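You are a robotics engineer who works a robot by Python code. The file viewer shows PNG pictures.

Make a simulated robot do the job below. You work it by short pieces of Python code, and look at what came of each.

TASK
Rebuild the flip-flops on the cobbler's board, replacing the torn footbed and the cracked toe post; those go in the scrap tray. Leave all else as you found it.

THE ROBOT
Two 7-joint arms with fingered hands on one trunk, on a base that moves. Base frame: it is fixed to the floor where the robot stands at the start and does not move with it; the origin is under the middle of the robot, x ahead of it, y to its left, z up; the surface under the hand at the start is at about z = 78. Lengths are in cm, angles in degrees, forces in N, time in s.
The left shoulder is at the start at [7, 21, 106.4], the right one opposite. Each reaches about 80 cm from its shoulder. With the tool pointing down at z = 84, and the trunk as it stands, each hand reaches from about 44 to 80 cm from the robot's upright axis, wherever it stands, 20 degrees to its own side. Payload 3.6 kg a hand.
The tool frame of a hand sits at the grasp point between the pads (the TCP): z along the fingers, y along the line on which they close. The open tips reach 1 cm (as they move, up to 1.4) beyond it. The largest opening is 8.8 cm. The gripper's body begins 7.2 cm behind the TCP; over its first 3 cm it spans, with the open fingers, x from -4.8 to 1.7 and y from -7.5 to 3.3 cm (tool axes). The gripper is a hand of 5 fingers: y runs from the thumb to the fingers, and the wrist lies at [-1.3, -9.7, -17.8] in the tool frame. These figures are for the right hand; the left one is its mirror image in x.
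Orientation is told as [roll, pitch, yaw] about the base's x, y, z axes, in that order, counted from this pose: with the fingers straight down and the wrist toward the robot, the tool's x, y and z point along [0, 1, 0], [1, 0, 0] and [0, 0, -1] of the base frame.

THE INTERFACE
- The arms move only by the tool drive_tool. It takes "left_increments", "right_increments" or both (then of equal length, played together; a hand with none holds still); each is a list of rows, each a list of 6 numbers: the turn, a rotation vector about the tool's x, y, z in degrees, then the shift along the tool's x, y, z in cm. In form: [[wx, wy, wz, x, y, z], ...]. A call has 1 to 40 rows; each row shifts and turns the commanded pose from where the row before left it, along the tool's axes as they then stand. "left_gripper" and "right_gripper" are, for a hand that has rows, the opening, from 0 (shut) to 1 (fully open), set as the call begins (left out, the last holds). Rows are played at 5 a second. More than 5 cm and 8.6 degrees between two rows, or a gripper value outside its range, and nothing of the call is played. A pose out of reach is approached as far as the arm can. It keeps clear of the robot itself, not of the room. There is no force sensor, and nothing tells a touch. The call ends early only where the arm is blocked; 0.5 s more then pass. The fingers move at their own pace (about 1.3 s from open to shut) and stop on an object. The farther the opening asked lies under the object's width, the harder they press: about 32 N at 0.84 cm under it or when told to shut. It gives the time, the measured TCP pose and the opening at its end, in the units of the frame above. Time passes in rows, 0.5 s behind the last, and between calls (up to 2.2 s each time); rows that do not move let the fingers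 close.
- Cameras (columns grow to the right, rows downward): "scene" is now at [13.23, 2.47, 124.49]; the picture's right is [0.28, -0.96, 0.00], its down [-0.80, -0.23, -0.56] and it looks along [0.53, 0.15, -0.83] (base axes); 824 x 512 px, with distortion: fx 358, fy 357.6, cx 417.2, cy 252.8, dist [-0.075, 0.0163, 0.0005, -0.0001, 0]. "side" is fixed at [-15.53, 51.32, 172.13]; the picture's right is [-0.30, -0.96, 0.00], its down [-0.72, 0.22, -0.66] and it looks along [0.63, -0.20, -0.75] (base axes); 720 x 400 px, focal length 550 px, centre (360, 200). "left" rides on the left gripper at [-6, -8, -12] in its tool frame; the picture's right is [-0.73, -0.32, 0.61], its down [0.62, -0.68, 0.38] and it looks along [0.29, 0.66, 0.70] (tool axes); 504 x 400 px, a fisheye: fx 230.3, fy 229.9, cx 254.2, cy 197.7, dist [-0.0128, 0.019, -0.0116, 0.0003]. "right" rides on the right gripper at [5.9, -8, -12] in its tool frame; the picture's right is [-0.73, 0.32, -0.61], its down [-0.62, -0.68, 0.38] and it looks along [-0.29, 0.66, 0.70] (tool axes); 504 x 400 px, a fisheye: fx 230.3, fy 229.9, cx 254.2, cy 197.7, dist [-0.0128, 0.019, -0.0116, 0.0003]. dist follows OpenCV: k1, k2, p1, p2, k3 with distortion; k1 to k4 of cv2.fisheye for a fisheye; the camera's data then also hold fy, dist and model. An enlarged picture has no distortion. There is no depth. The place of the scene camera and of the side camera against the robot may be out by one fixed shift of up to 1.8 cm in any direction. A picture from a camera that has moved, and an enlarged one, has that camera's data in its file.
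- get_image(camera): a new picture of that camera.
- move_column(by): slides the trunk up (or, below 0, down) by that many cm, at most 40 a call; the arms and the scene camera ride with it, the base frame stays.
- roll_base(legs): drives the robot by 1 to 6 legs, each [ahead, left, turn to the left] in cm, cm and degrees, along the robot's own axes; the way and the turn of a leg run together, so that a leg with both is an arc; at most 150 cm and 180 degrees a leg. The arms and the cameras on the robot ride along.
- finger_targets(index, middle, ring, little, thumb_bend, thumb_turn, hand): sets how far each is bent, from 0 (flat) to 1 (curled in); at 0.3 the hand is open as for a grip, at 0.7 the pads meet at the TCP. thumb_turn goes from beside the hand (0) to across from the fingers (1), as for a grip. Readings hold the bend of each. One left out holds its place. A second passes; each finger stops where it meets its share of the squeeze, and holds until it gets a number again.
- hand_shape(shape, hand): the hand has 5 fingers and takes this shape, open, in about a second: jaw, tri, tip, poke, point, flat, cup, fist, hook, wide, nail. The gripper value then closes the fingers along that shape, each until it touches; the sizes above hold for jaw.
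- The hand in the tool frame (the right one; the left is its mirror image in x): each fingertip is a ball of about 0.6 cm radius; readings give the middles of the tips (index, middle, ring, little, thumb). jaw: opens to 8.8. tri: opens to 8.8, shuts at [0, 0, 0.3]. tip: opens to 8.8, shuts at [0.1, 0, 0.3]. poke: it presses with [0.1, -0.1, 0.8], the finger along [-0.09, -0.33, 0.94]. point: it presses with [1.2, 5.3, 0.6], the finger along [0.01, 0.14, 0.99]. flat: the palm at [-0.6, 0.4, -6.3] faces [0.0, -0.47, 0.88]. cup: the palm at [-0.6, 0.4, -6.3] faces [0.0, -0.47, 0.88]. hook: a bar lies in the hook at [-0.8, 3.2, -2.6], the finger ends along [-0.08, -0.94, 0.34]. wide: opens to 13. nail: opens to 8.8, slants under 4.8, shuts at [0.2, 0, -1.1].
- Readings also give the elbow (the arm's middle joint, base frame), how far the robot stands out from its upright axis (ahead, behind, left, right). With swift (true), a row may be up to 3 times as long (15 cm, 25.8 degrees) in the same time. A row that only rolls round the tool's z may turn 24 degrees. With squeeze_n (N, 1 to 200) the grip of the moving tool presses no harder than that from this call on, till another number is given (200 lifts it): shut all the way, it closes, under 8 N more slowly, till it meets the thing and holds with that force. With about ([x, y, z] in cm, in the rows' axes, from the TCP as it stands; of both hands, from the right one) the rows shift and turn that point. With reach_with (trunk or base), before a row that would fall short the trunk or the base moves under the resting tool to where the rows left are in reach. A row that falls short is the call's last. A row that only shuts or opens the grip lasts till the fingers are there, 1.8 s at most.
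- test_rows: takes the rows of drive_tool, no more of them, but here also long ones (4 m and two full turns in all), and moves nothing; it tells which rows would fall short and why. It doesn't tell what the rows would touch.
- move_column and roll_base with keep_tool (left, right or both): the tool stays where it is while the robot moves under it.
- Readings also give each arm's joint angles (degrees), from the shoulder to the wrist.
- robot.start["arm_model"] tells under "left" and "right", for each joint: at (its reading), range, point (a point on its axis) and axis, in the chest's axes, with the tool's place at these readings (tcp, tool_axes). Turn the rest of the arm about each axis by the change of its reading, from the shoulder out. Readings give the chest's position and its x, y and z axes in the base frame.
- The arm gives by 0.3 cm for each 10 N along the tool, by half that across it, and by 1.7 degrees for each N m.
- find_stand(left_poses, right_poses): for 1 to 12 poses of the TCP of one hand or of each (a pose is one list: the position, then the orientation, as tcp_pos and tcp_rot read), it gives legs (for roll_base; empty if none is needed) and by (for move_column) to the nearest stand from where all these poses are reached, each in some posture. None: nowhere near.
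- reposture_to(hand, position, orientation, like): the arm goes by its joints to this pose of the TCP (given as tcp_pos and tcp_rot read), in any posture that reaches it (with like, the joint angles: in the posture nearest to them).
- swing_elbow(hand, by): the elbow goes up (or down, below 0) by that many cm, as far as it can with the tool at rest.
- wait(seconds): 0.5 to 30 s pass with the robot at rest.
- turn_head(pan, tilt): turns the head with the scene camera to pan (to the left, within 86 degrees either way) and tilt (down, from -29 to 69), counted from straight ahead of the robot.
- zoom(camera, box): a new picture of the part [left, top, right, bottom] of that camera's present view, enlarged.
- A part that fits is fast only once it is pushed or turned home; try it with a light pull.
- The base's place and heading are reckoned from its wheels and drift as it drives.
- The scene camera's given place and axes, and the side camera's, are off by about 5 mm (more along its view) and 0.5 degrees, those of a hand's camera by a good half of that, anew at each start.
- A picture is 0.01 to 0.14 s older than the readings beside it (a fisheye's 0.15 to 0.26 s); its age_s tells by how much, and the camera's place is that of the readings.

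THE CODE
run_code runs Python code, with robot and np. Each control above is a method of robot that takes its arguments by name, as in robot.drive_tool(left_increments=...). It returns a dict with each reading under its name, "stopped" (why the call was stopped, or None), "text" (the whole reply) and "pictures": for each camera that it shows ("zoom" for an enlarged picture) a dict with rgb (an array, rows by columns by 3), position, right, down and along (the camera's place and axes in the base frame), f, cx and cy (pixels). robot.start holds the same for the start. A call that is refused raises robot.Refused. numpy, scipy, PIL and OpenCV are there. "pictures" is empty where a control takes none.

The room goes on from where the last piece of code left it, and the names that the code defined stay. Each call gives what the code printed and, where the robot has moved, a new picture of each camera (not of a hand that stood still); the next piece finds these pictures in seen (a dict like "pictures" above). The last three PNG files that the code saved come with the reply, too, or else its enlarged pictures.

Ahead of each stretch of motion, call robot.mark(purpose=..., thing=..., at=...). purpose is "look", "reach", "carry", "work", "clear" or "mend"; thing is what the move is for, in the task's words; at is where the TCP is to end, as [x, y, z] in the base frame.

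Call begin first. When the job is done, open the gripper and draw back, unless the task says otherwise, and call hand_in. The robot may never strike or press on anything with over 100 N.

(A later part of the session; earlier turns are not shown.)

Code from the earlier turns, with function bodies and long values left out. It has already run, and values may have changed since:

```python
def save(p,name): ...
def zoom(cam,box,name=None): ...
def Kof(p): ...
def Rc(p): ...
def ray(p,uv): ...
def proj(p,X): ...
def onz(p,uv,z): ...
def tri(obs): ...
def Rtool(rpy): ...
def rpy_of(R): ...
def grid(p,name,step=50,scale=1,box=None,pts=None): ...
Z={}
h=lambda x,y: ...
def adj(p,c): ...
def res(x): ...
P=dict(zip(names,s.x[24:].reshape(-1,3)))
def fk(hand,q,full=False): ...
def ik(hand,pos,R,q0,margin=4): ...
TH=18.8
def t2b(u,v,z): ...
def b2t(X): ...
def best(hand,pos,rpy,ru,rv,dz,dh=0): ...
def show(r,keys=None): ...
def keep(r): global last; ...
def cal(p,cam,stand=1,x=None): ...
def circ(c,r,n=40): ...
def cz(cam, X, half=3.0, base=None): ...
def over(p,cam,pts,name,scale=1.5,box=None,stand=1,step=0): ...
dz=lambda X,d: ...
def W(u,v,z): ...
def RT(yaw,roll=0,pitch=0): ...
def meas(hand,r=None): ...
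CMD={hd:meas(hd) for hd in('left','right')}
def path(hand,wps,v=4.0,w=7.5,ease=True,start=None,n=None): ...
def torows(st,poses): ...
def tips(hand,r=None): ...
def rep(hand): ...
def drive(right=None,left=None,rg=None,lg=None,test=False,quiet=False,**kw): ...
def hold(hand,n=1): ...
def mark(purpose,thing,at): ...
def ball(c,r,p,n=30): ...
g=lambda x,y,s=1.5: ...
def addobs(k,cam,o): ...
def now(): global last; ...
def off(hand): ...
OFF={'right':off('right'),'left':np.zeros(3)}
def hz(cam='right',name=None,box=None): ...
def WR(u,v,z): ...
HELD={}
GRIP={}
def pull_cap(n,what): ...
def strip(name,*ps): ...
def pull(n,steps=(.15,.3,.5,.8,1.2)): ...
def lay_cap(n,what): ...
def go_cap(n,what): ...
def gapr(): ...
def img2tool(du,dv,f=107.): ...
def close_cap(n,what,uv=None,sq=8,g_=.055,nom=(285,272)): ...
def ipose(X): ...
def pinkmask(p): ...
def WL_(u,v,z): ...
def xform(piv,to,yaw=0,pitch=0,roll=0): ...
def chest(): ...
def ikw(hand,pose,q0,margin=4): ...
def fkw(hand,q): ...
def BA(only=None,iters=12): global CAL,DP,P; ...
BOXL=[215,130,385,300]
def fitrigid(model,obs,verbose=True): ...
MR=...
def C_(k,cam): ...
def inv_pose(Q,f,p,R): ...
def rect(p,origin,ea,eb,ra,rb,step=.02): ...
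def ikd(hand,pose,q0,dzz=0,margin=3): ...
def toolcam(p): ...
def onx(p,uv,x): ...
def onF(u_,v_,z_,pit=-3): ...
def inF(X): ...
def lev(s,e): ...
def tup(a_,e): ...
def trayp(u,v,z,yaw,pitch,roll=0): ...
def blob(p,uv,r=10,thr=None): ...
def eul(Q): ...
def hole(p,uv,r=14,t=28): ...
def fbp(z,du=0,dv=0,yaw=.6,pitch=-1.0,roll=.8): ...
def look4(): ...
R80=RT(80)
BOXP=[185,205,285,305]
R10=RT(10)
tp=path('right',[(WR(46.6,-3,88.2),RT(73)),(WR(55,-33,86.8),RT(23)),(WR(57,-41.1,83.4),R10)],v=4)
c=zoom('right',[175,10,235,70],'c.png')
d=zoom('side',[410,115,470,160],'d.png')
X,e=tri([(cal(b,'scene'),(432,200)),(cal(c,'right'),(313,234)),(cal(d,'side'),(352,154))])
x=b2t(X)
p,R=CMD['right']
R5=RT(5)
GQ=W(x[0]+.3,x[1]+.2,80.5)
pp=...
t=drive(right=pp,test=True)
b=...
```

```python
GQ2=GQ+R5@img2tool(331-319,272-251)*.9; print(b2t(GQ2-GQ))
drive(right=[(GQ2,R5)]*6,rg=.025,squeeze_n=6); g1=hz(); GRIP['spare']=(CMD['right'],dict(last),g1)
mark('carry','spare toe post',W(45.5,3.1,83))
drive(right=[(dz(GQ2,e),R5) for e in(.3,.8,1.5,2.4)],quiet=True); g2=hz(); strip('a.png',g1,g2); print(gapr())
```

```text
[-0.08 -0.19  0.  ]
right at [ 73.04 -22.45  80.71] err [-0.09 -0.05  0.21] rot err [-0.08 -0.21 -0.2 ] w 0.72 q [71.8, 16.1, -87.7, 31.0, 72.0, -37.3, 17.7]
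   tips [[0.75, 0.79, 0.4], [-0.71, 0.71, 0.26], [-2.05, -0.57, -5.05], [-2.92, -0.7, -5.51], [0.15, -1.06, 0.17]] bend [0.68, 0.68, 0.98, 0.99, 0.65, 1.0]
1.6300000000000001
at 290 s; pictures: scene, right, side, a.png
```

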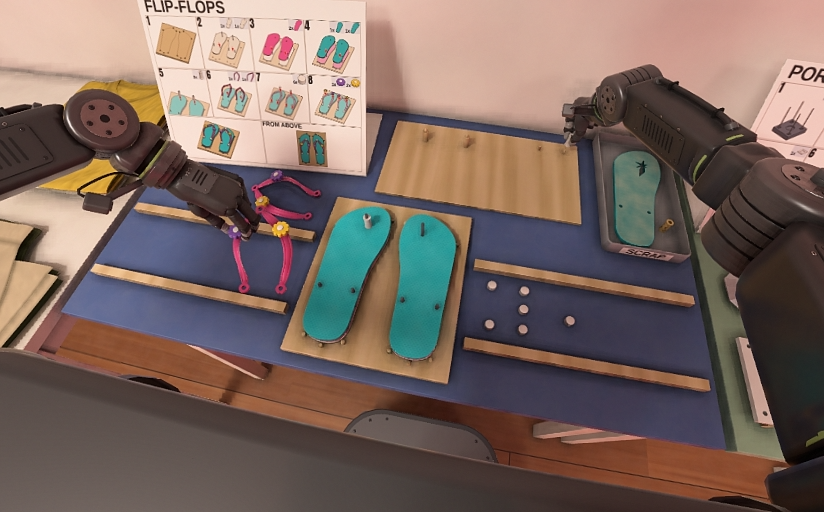

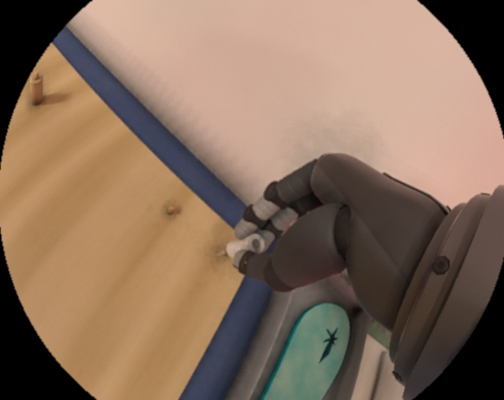

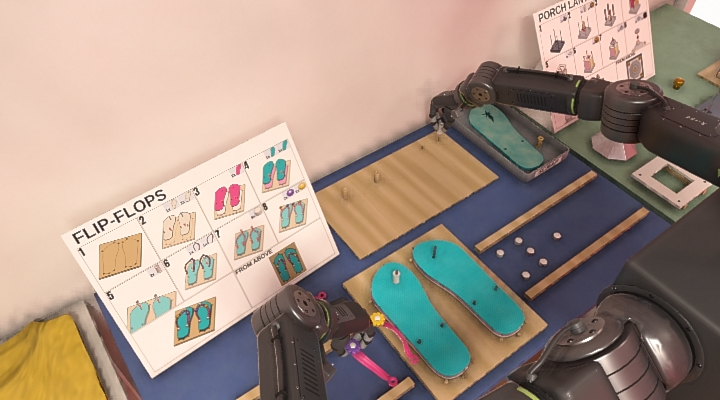

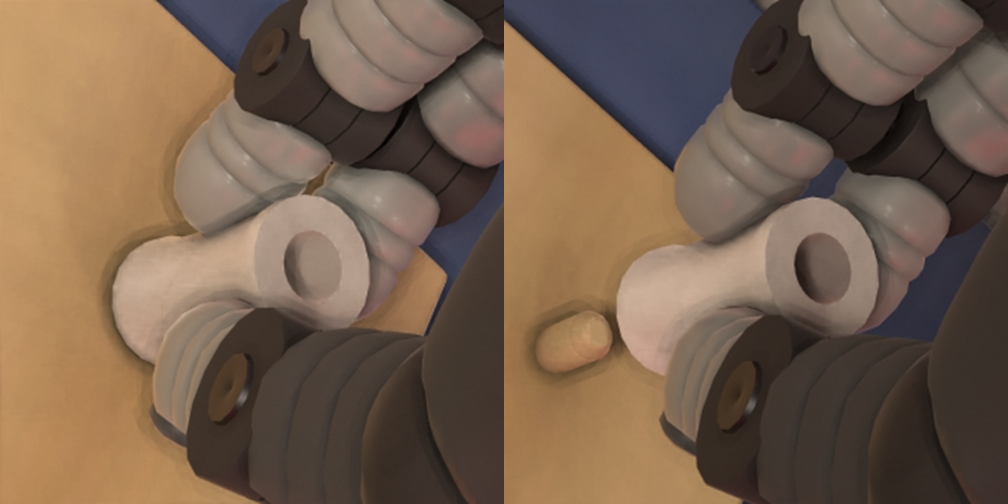

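```python
pp=path('right',[(W(70.5,-20.5,86),RT(12)),(W(48,1,88.2),RT(74)),(W(45.72,3.15,87.5),R80)],v=4,w=7.5)+[(W(45.72,3.15,86.85),R80)]
t=drive(right=pp,test=True)
if 'every row' in t['text']:
    drive(right=pp)
    a=hz(box=BOXP,name='a.png'); b=zoom('scene',[392,195,452,245],'b.png'); d=zoom('side',[408,222,463,272],'d.png')
```

```text
every row is in reach
right fingertips at the last pose, as now bent (base frame): [[41.2, 18.0, 86.7], [42.8, 18.4, 86.7], [44.2, 17.4, 92.5], [45.2, 17.5, 92.9], [42.2, 16.6, 86.8]]
right at [45.5   3.1  86.98] err [-0.22 -0.05  0.13] rot err [-0.13 -0.18 -0.2 ] w 0.57 q [78.1, 24.7, -96.0, 98.9, 80.4, -44.1, -5.3]
   tips [[0.72, 0.61, 0.29], [-0.79, 0.66, 0.29], [-2.06, -0.4, -5.43], [-3.14, -0.52, -5.76], [-0.1, -1.15, 0.2]] bend [0.7, 0.7, 1.0, 1.0, 0.66, 1.0]
at 294 s; pictures: scene, right, side, a.png, b.png, d.png
```

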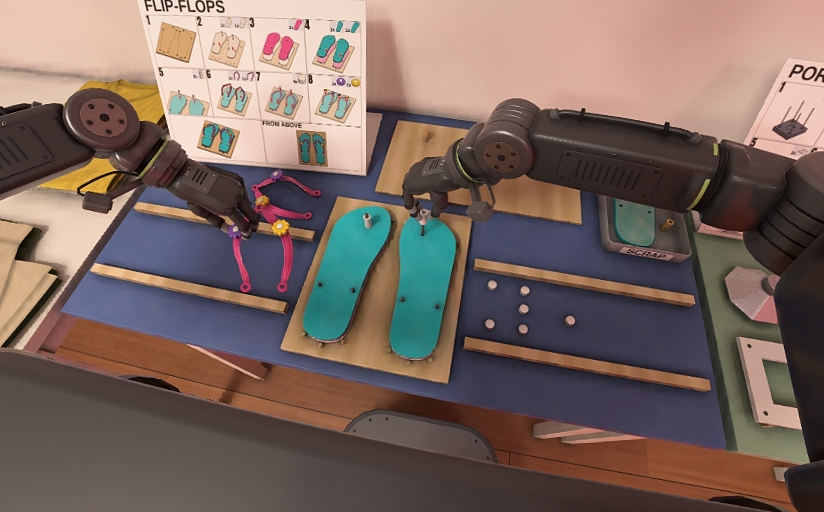

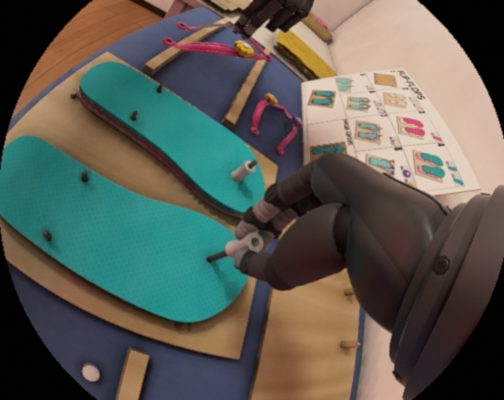

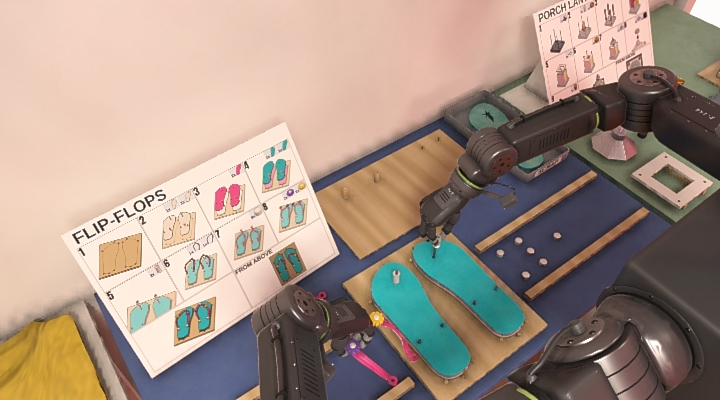

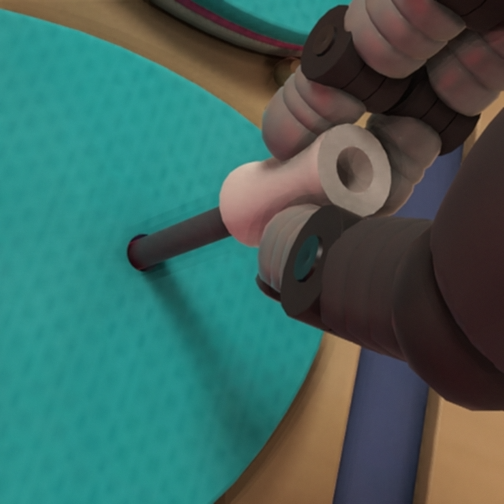

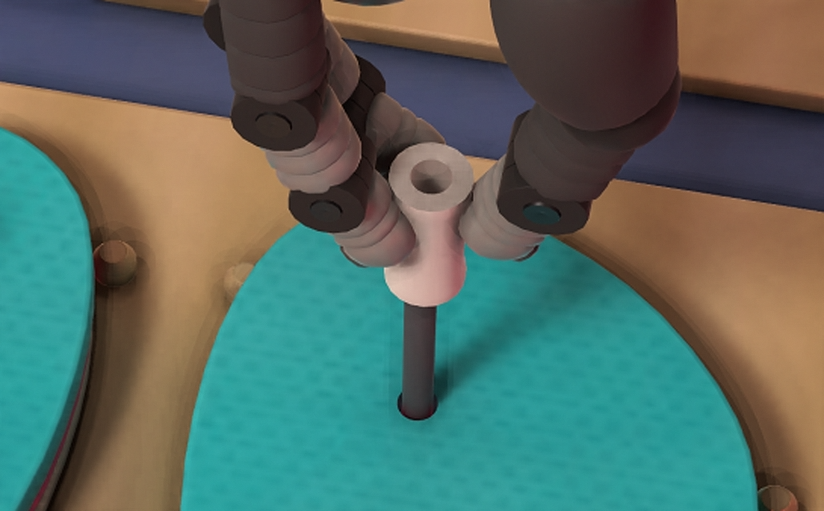

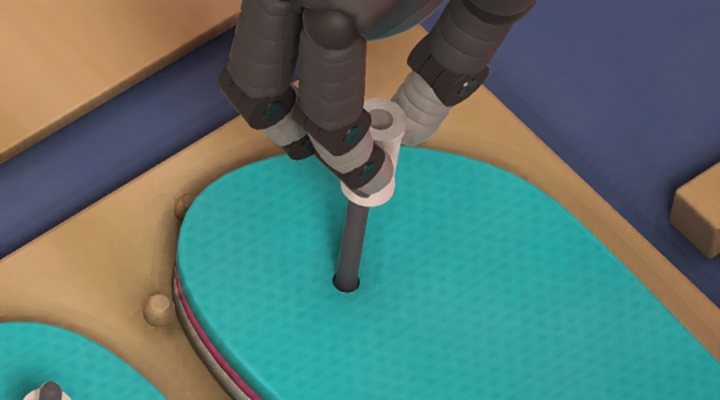

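```python
drive(right=[(W(45.93,3.21,86.75),R80)])
a=hz(box=BOXP,name='a.png'); b=zoom('scene',[392,195,452,245],'b.png'); d=zoom('side',[408,222,463,272],'d.png')
```

```text
right at [45.75  3.2  86.89] err [-0.18 -0.01  0.14] rot err [-0.13 -0.18 -0.2 ] w 0.56 q [78.0, 24.3, -95.9, 98.2, 80.6, -44.1, -5.8]
   tips [[0.72, 0.61, 0.29], [-0.79, 0.66, 0.29], [-2.08, -0.37, -5.33], [-2.92, -0.67, -5.8], [-0.2, -0.99, 0.23]] bend [0.7, 0.7, 1.0, 1.0, 0.66, 1.0]
at 295 s; pictures: scene, side, a.png, b.png, d.png
```

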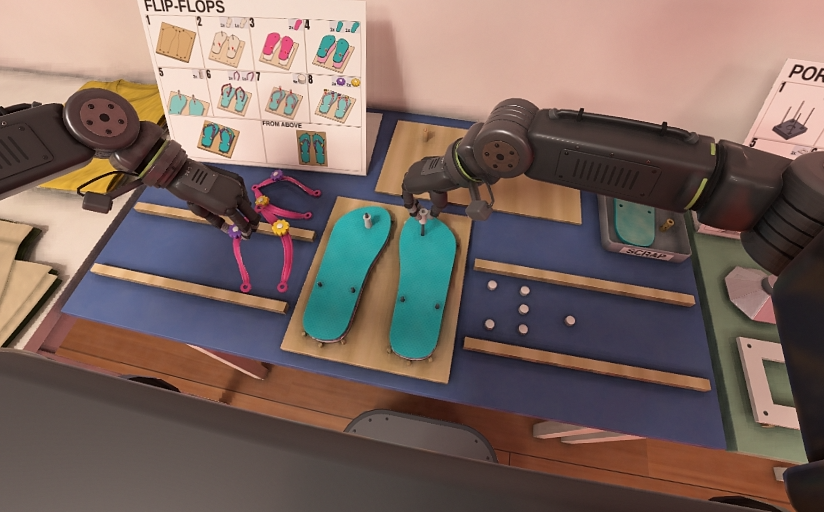

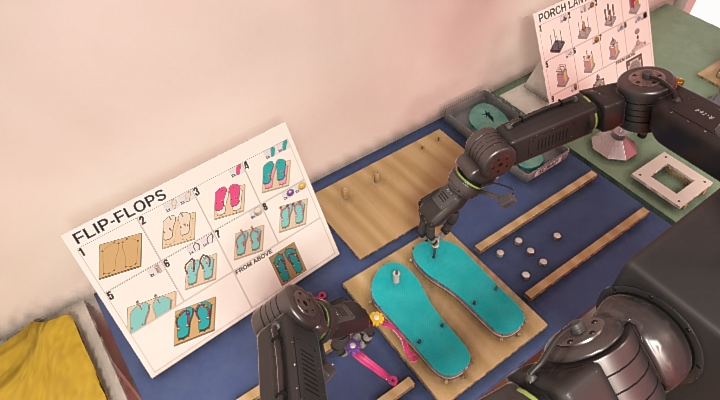

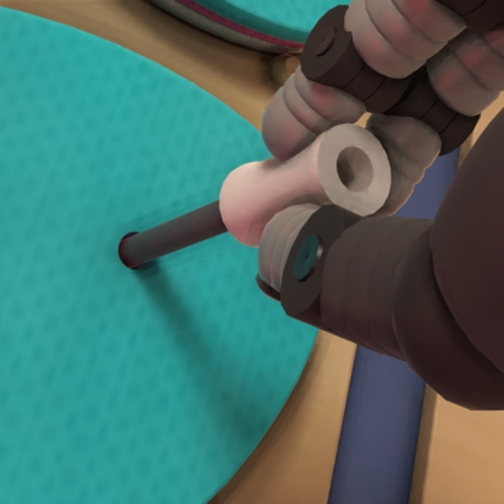

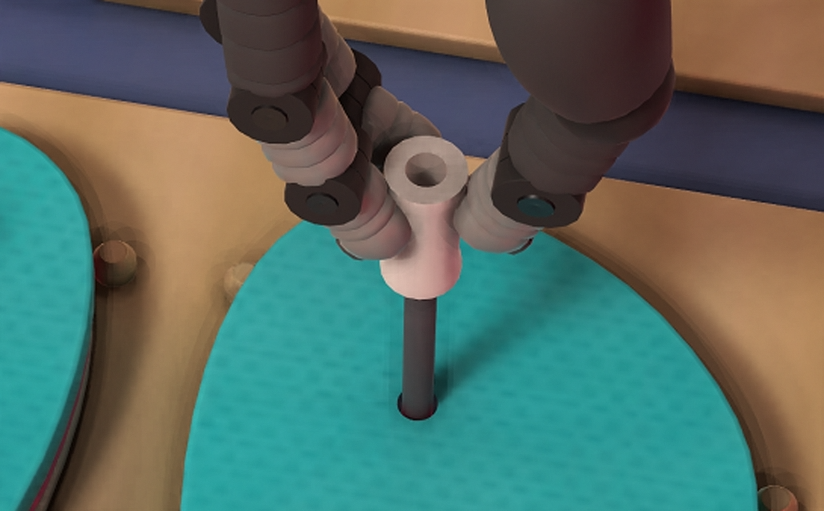

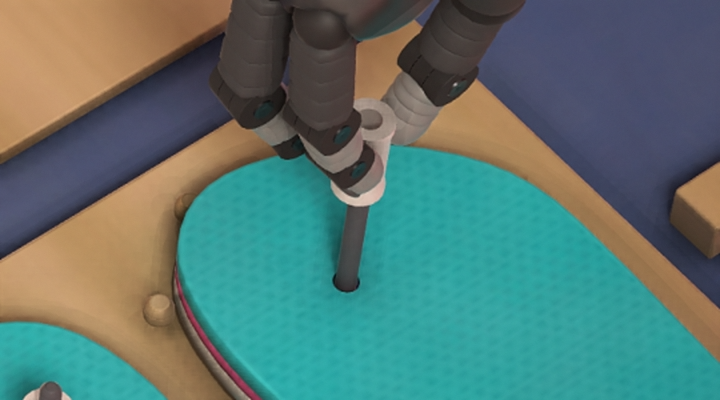

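```python
drive(right=[(W(45.9,3.21+k,z_),R80) for z_,k in((86.5,0),(86.2,0),(85.85,0),(85.3,.02),(84.5,.04),(83.7,.05),(83.15,.05),(82.85,.05),(82.7,.05))])
a=hz(box=BOXP,name='a.png'); b=zoom('scene',[345,195,455,255],'b.png'); d=zoom('side',[380,232,460,292],'d.png')
```

```text
right at [45.72  3.13 83.  ] err [-0.18 -0.13  0.3 ] rot err [-0.13 -0.18 -0.2 ] w 0.54 q [73.7, 23.1, -97.4, 94.7, 77.9, -41.0, -7.7]
   tips [[0.72, 0.61, 0.29], [-0.83, 0.58, 0.31], [-2.08, -0.37, -5.33], [-3.0, -0.62, -5.69], [-0.2, -0.99, 0.23]] bend [0.7, 0.7, 1.0, 1.0, 0.66, 1.0]
at 297 s; pictures: scene, right, side, a.png, b.png, d.png
```

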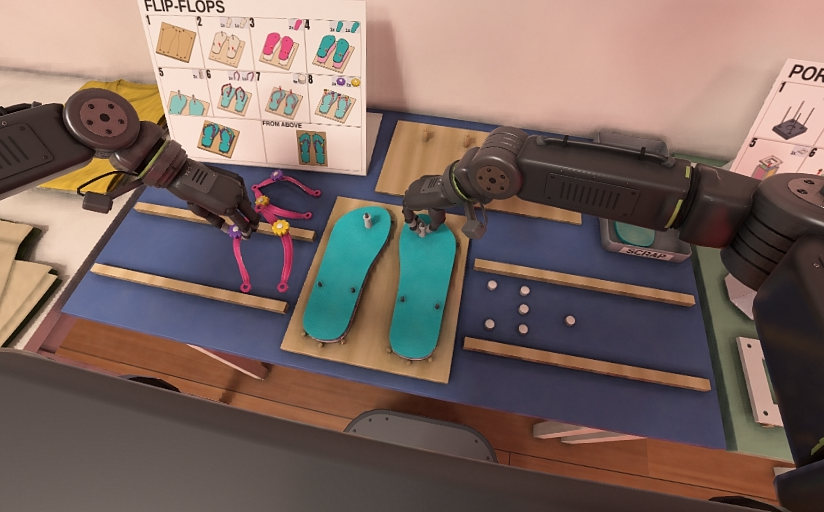

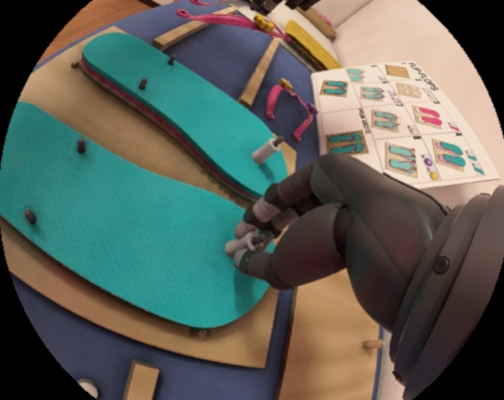

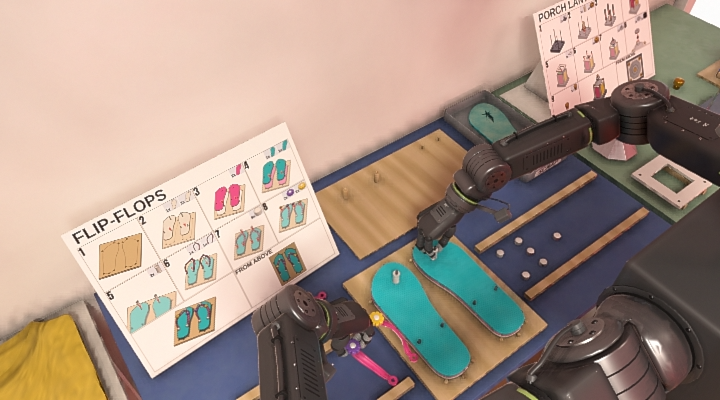

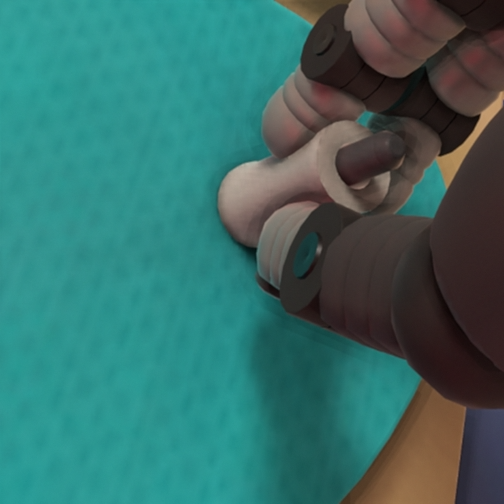

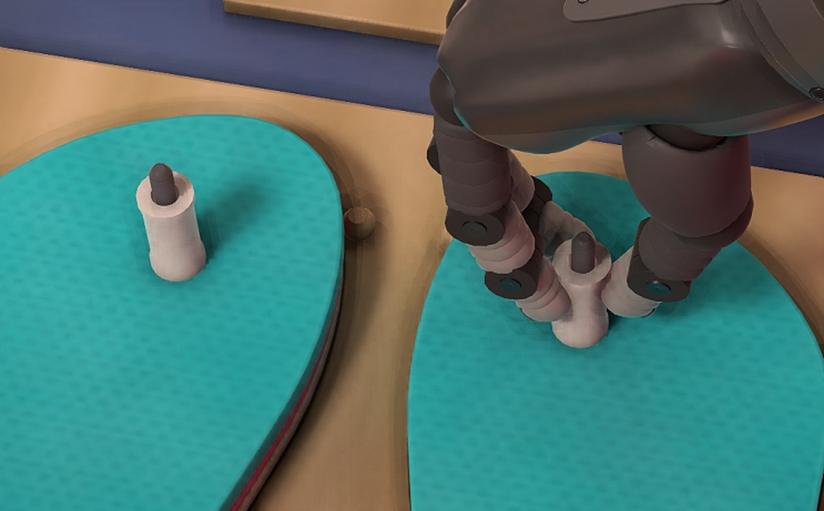

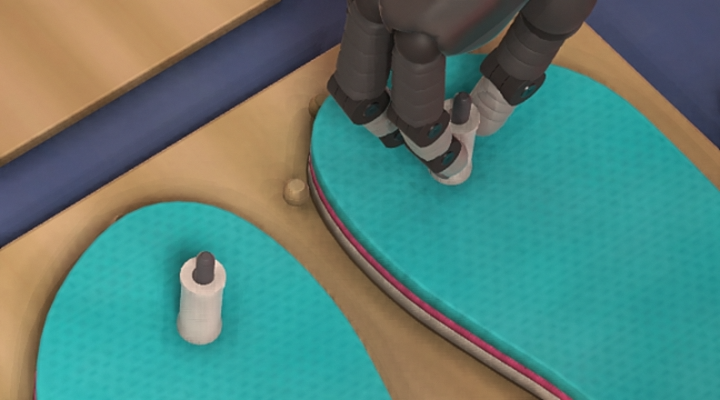

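```python
p,R=CMD['right']; mark('clear','spare toe post',W(39.4,-9.8,86))
pp=[(p,R),(dz(p,.15),R),(dz(p,1.2),R)]+path('right',[(dz(p,3.6),None),(WR(43.5,-2,87.4),RT(84)),(WR(39.4,-9.83,86),RT(90))],v=3.2,start=(dz(p,1.2),R))
drive(right=pp,rg=.33)
BXC=[385,200,470,315]; BXS=[415,230,520,320]; BXR=[120,70,290,200]
Z['rC']=zoom('scene',BXC); Z['rS']=zoom('side',BXS); Z['rR']=zoom('right',BXR)
for k,cam,nm in(('rC','scene','a.png'),('rS','side','b.png'),('rR','right','c.png')):
    pts=[P[n] for n in('pRo','pRi','pRt')]
    grid(Z[k],nm,step=0,scale=2,pts=proj(cal(Z[k],cam),np.array(pts))); print(k,proj(cal(Z[k],cam),np.array(pts)).round(1).tolist())
```

```text
right at [39.44 -9.74 86.09] err [-0.16 -0.06  0.24] rot err [ 0.   0.2 -0.1] w 2.96 q [75.2, 49.4, -96.4, 116.5, 90.6, -44.8, -29.0]
   tips [[0.69, 1.96, 0.3], [-0.67, 1.97, 0.3], [-2.05, -0.62, -4.7], [-3.12, -0.68, -5.25], [0.0, -2.04, 0.18]] bend [0.57, 0.57, 0.95, 0.96, 0.56, 1.0]
rC [[453.4, 461.4], [298.6, 431.6], [389.9, 100.1]]
rS [[483.9, 251.3], [390.5, 314.9], [215.6, 74.2]]
rR [[284.8, 315.6], [342.0, 253.3], [560.5, 415.7]]
at 300 s; pictures: scene, right, side, a.png, b.png, c.png
```

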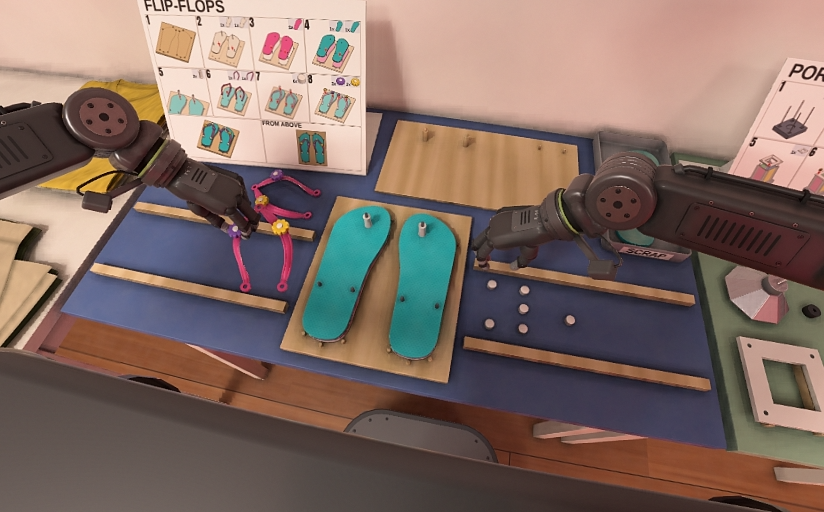

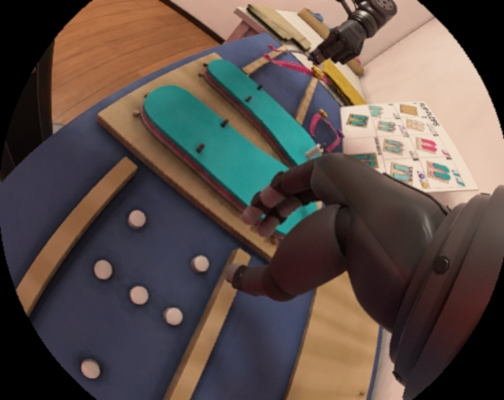

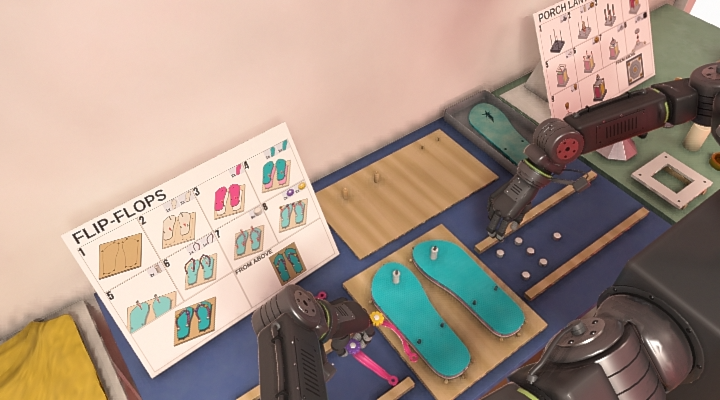

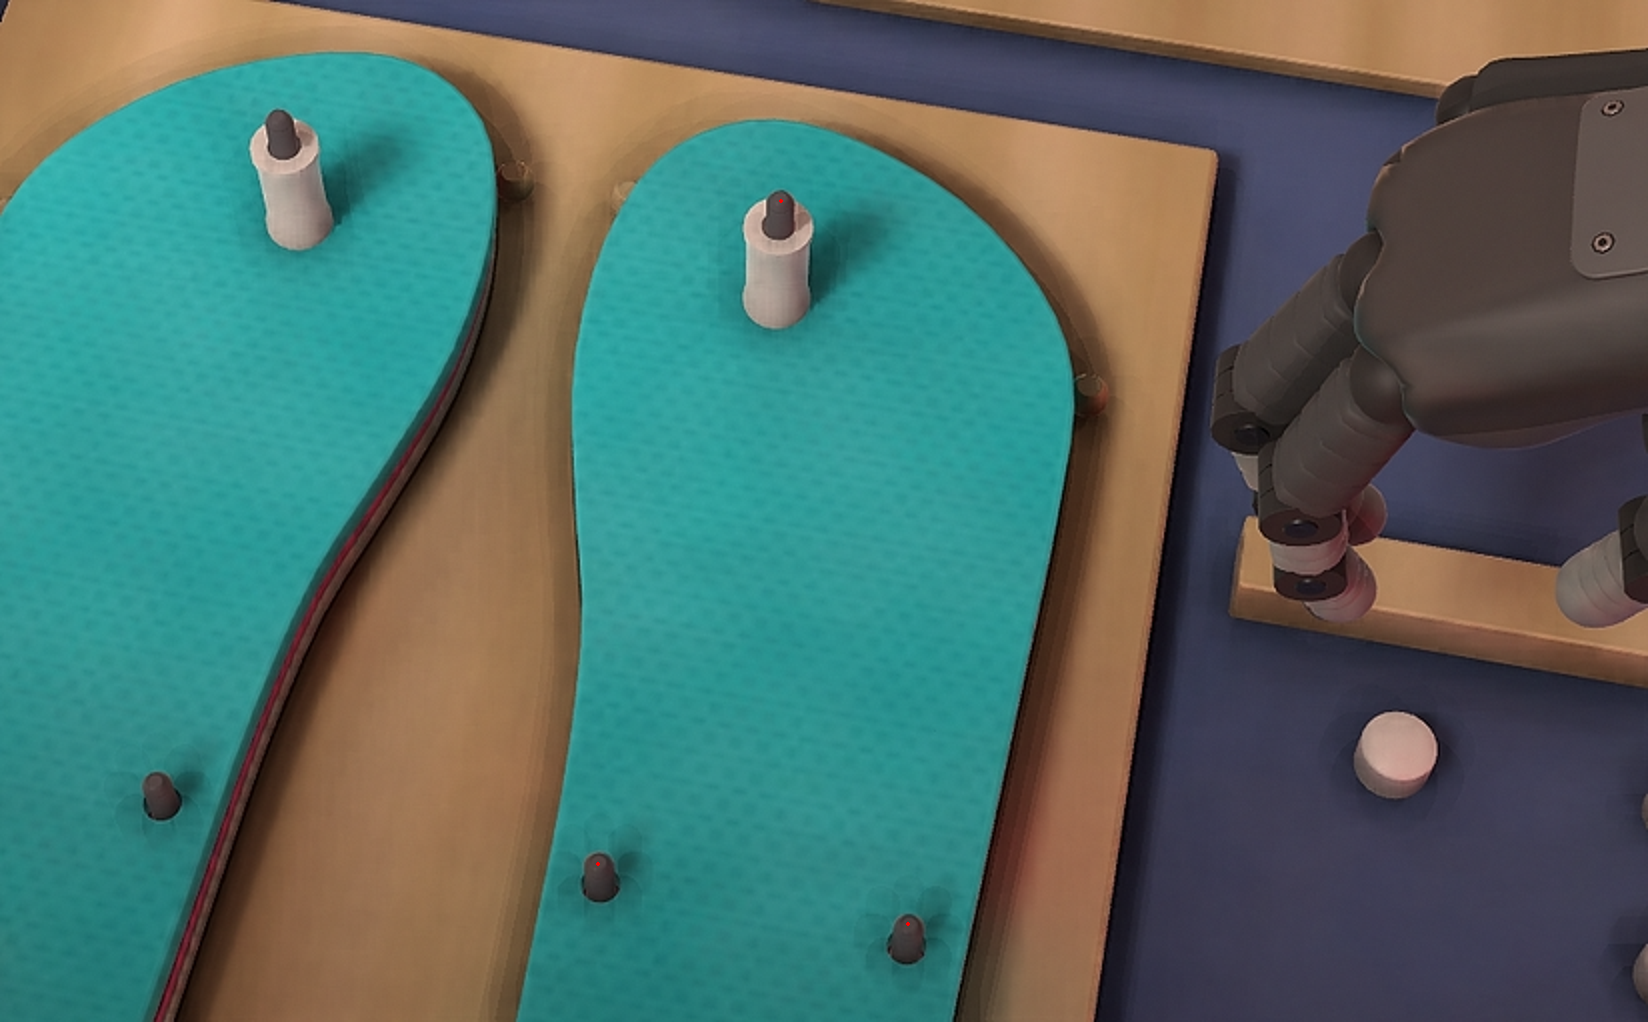

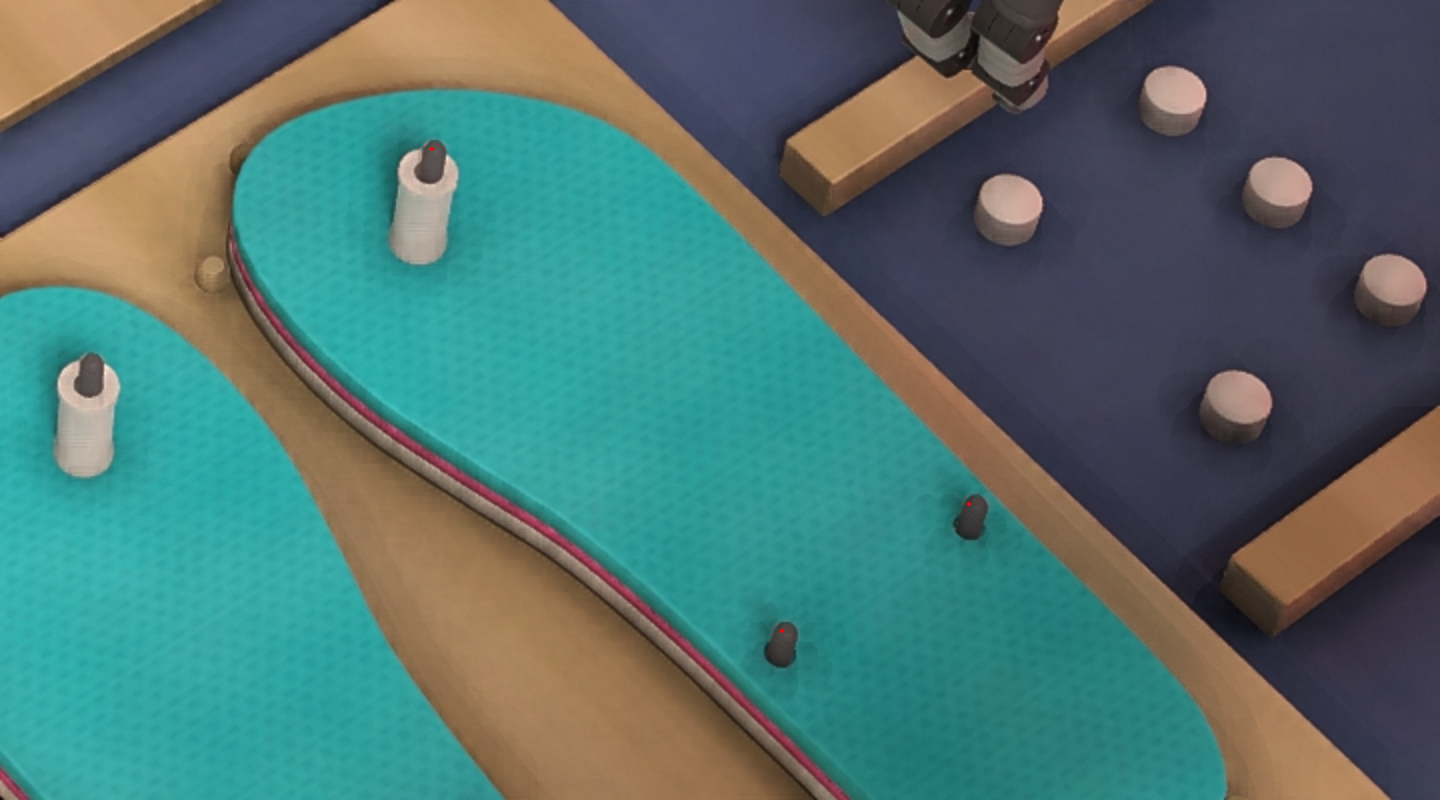

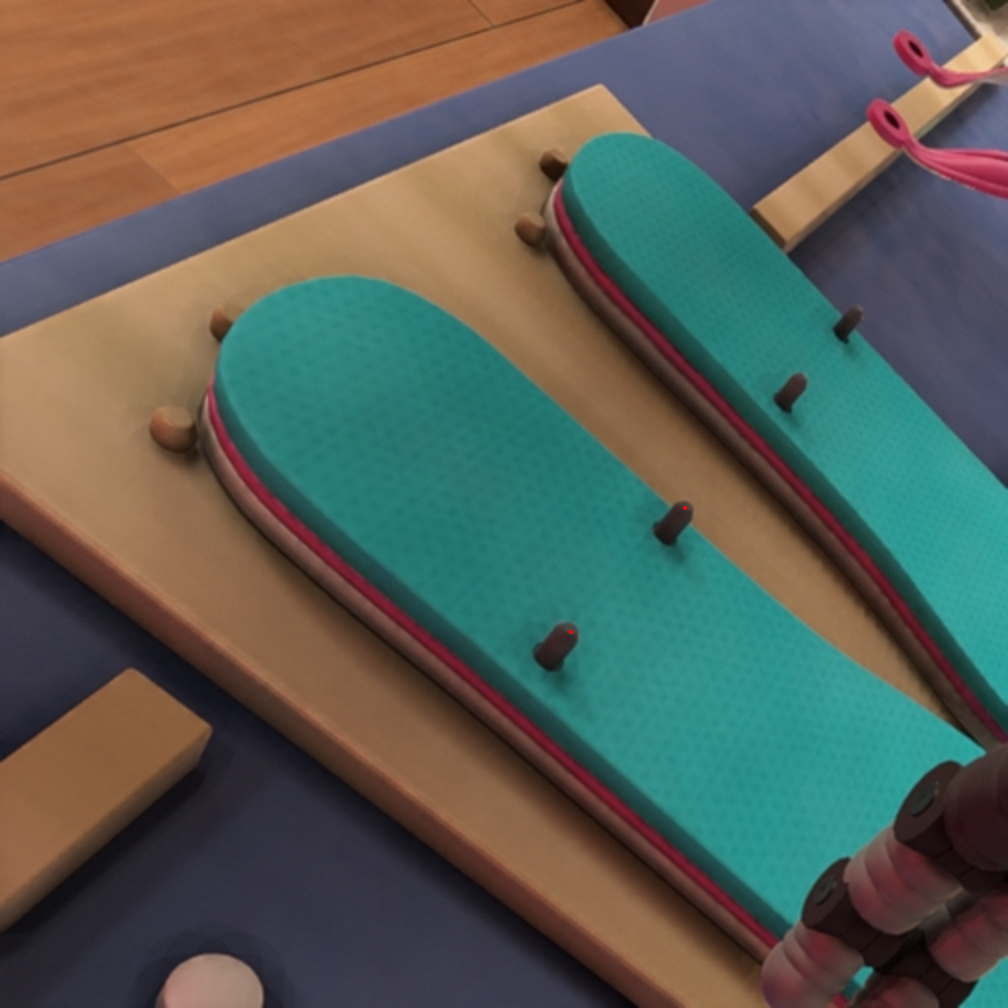

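```python
a=zoom('left',BOXL); b=zoom('scene',[215,200,310,305],'b.png'); c=zoom('right',[255,30,345,100]); strip('a.png',HELD['Rstrap'][1],a,c); d=zoom('side',[330,295,430,395],'d.png')
```

```text
at 300 s; pictures: b.png, a.png, d.png
```

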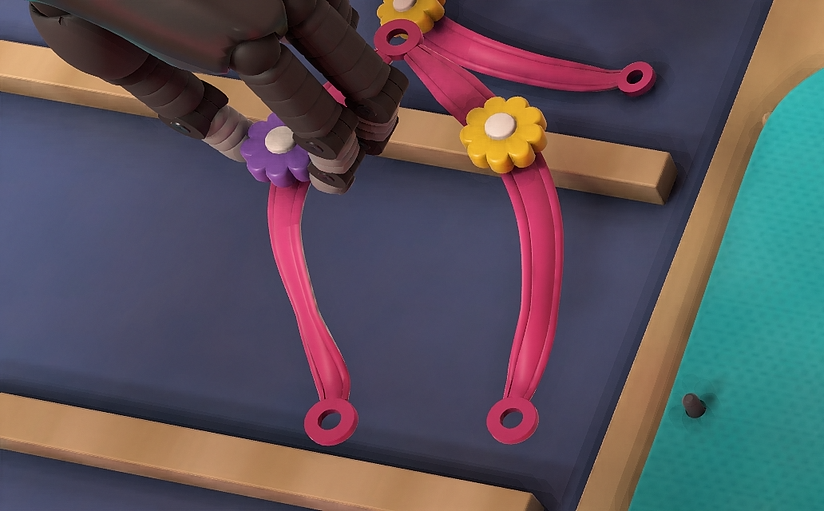

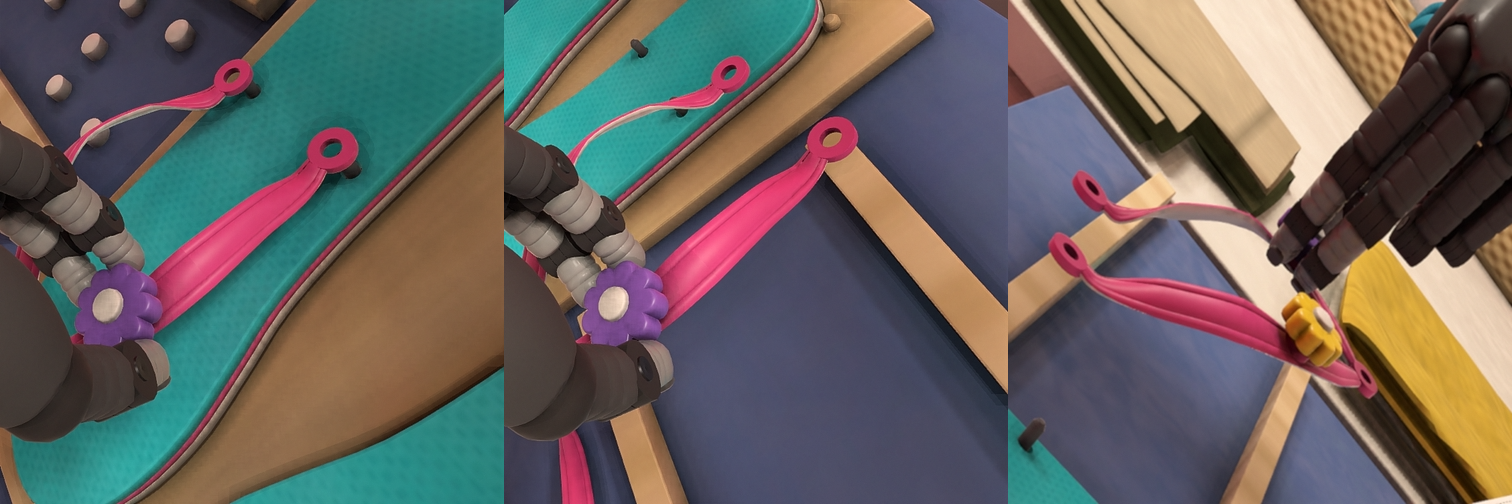

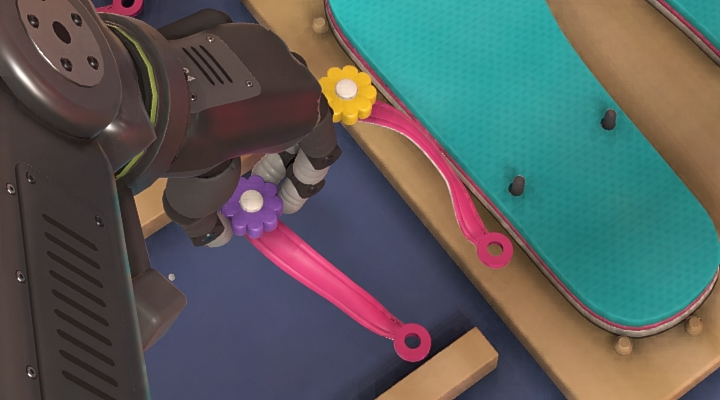

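```python
obs=[(cal(b,'scene'),dict(ei=(330,419.5),eo=(511.5,418.5),et=(397,37),fy=(499,124),fp=(279,139))),
(cal(a,'left'),dict(ei=(327.5,137.5),eo=(228,74),fp=(108.5,302))),
(cal(c,'right'),dict(ei=(83,189),eo=(61.5,253),et=(359,378),fy=(316,319))),
(cal(d,'side'),dict(ei=(412,341),eo=(495,249),fp=(251,201),fy=(346,89)))]
FITX0=np.r_[0,0,.17,W(-4.5,25,4)]
Qs,fs=fitrigid(MR,obs); FITX0=None; print(eul(Qs))
for n in MR: X,e=tri([(p,o[n]) for p,o in obs if n in o]); print(n,b2t(X),b2t(X-fs(MR[n])),e)
seatR=inv_pose(Qs,fs,*CMD['left']); print(b2t(seatR[0]),rpy_of(seatR[1])-[0,0,TH])
HELD['Rstrap2']=a
```

```text
rms 0.06 rot(u,v,z) [ 2.7  -0.57 13.63]
   eo [29.94 21.59 84.74] moved [-2.81 23.07  3.67]
   ei [28.72 26.92 84.99] moved [-4.1  22.93  3.92]
   et [41.2  28.97 87.76] moved [-4.27 25.8   4.08]
   fp [35.85 29.83 89.33] moved [-4.65 24.49  4.1 ]
   fy [37.78 23.57 89.06] moved [-3.12 24.78  3.81]
[13.61 -0.89  2.61]
eo [29.92 21.57 84.73] [-0.02 -0.02 -0.01] [0.01 0.07 0.06 0.08]
ei [28.73 26.91 85.02] [ 0.01 -0.01  0.02] [0.   0.01 0.04 0.04]
et [41.26 29.01 87.75] [ 0.07  0.04 -0.01] [0.08 0.08]
fp [35.8  29.86 89.36] [-0.05  0.03  0.03] [0.02 0.04 0.02]
fy [37.79 23.58 89.03] [ 0.01  0.01 -0.03] [0.03 0.06 0.06]
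[40.68  5.45 84.89] [  -0.34   -2.73 -101.62]
at 300 s; pictures: none, as the robot has not moved
```

```python
SR=(seatR[0]+W(.03,.04,0),seatR[1]); mark('carry','right strap',SR[0])
s=b2t(SR[0])
pp=path('left',[(W(39.2,14,89.3),RT(-97,-1.8,0)),(W(s[0]-.1,s[1]+.8,88.3),SR[1]),(dz(SR[0],2.2),SR[1])],v=3.2)+[(dz(SR[0],1.45),SR[1])]
drive(left=pp)
def lookS(): return zoom('left',BOXL),zoom('scene',[375,205,470,315]),zoom('right',[175,90,275,190]),zoom('side',[425,235,525,325])
a,b,c,d=lookS(); strip('a.png',a,c); grid(b,'b.png',step=0,scale=2); grid(d,'d.png',step=0,scale=2)
```

```text
left at [40.63  5.47 86.26] err [-0.08 -0.02 -0.08] rot err [ 0.02 -0.05  0.12] w 1.79 q [50.8, 45.0, -64.0, 108.4, 93.4, -67.8, -50.6]
   tips [[-0.73, 1.51, 0.33], [0.69, 1.43, 0.22], [2.1, -0.42, -5.16], [3.18, -0.62, -5.57], [0.01, -1.6, 0.17]] bend [0.61, 0.63, 0.99, 1.0, 0.62, 1.0]
at 303 s; pictures: scene, left, side, a.png, b.png, d.png
```

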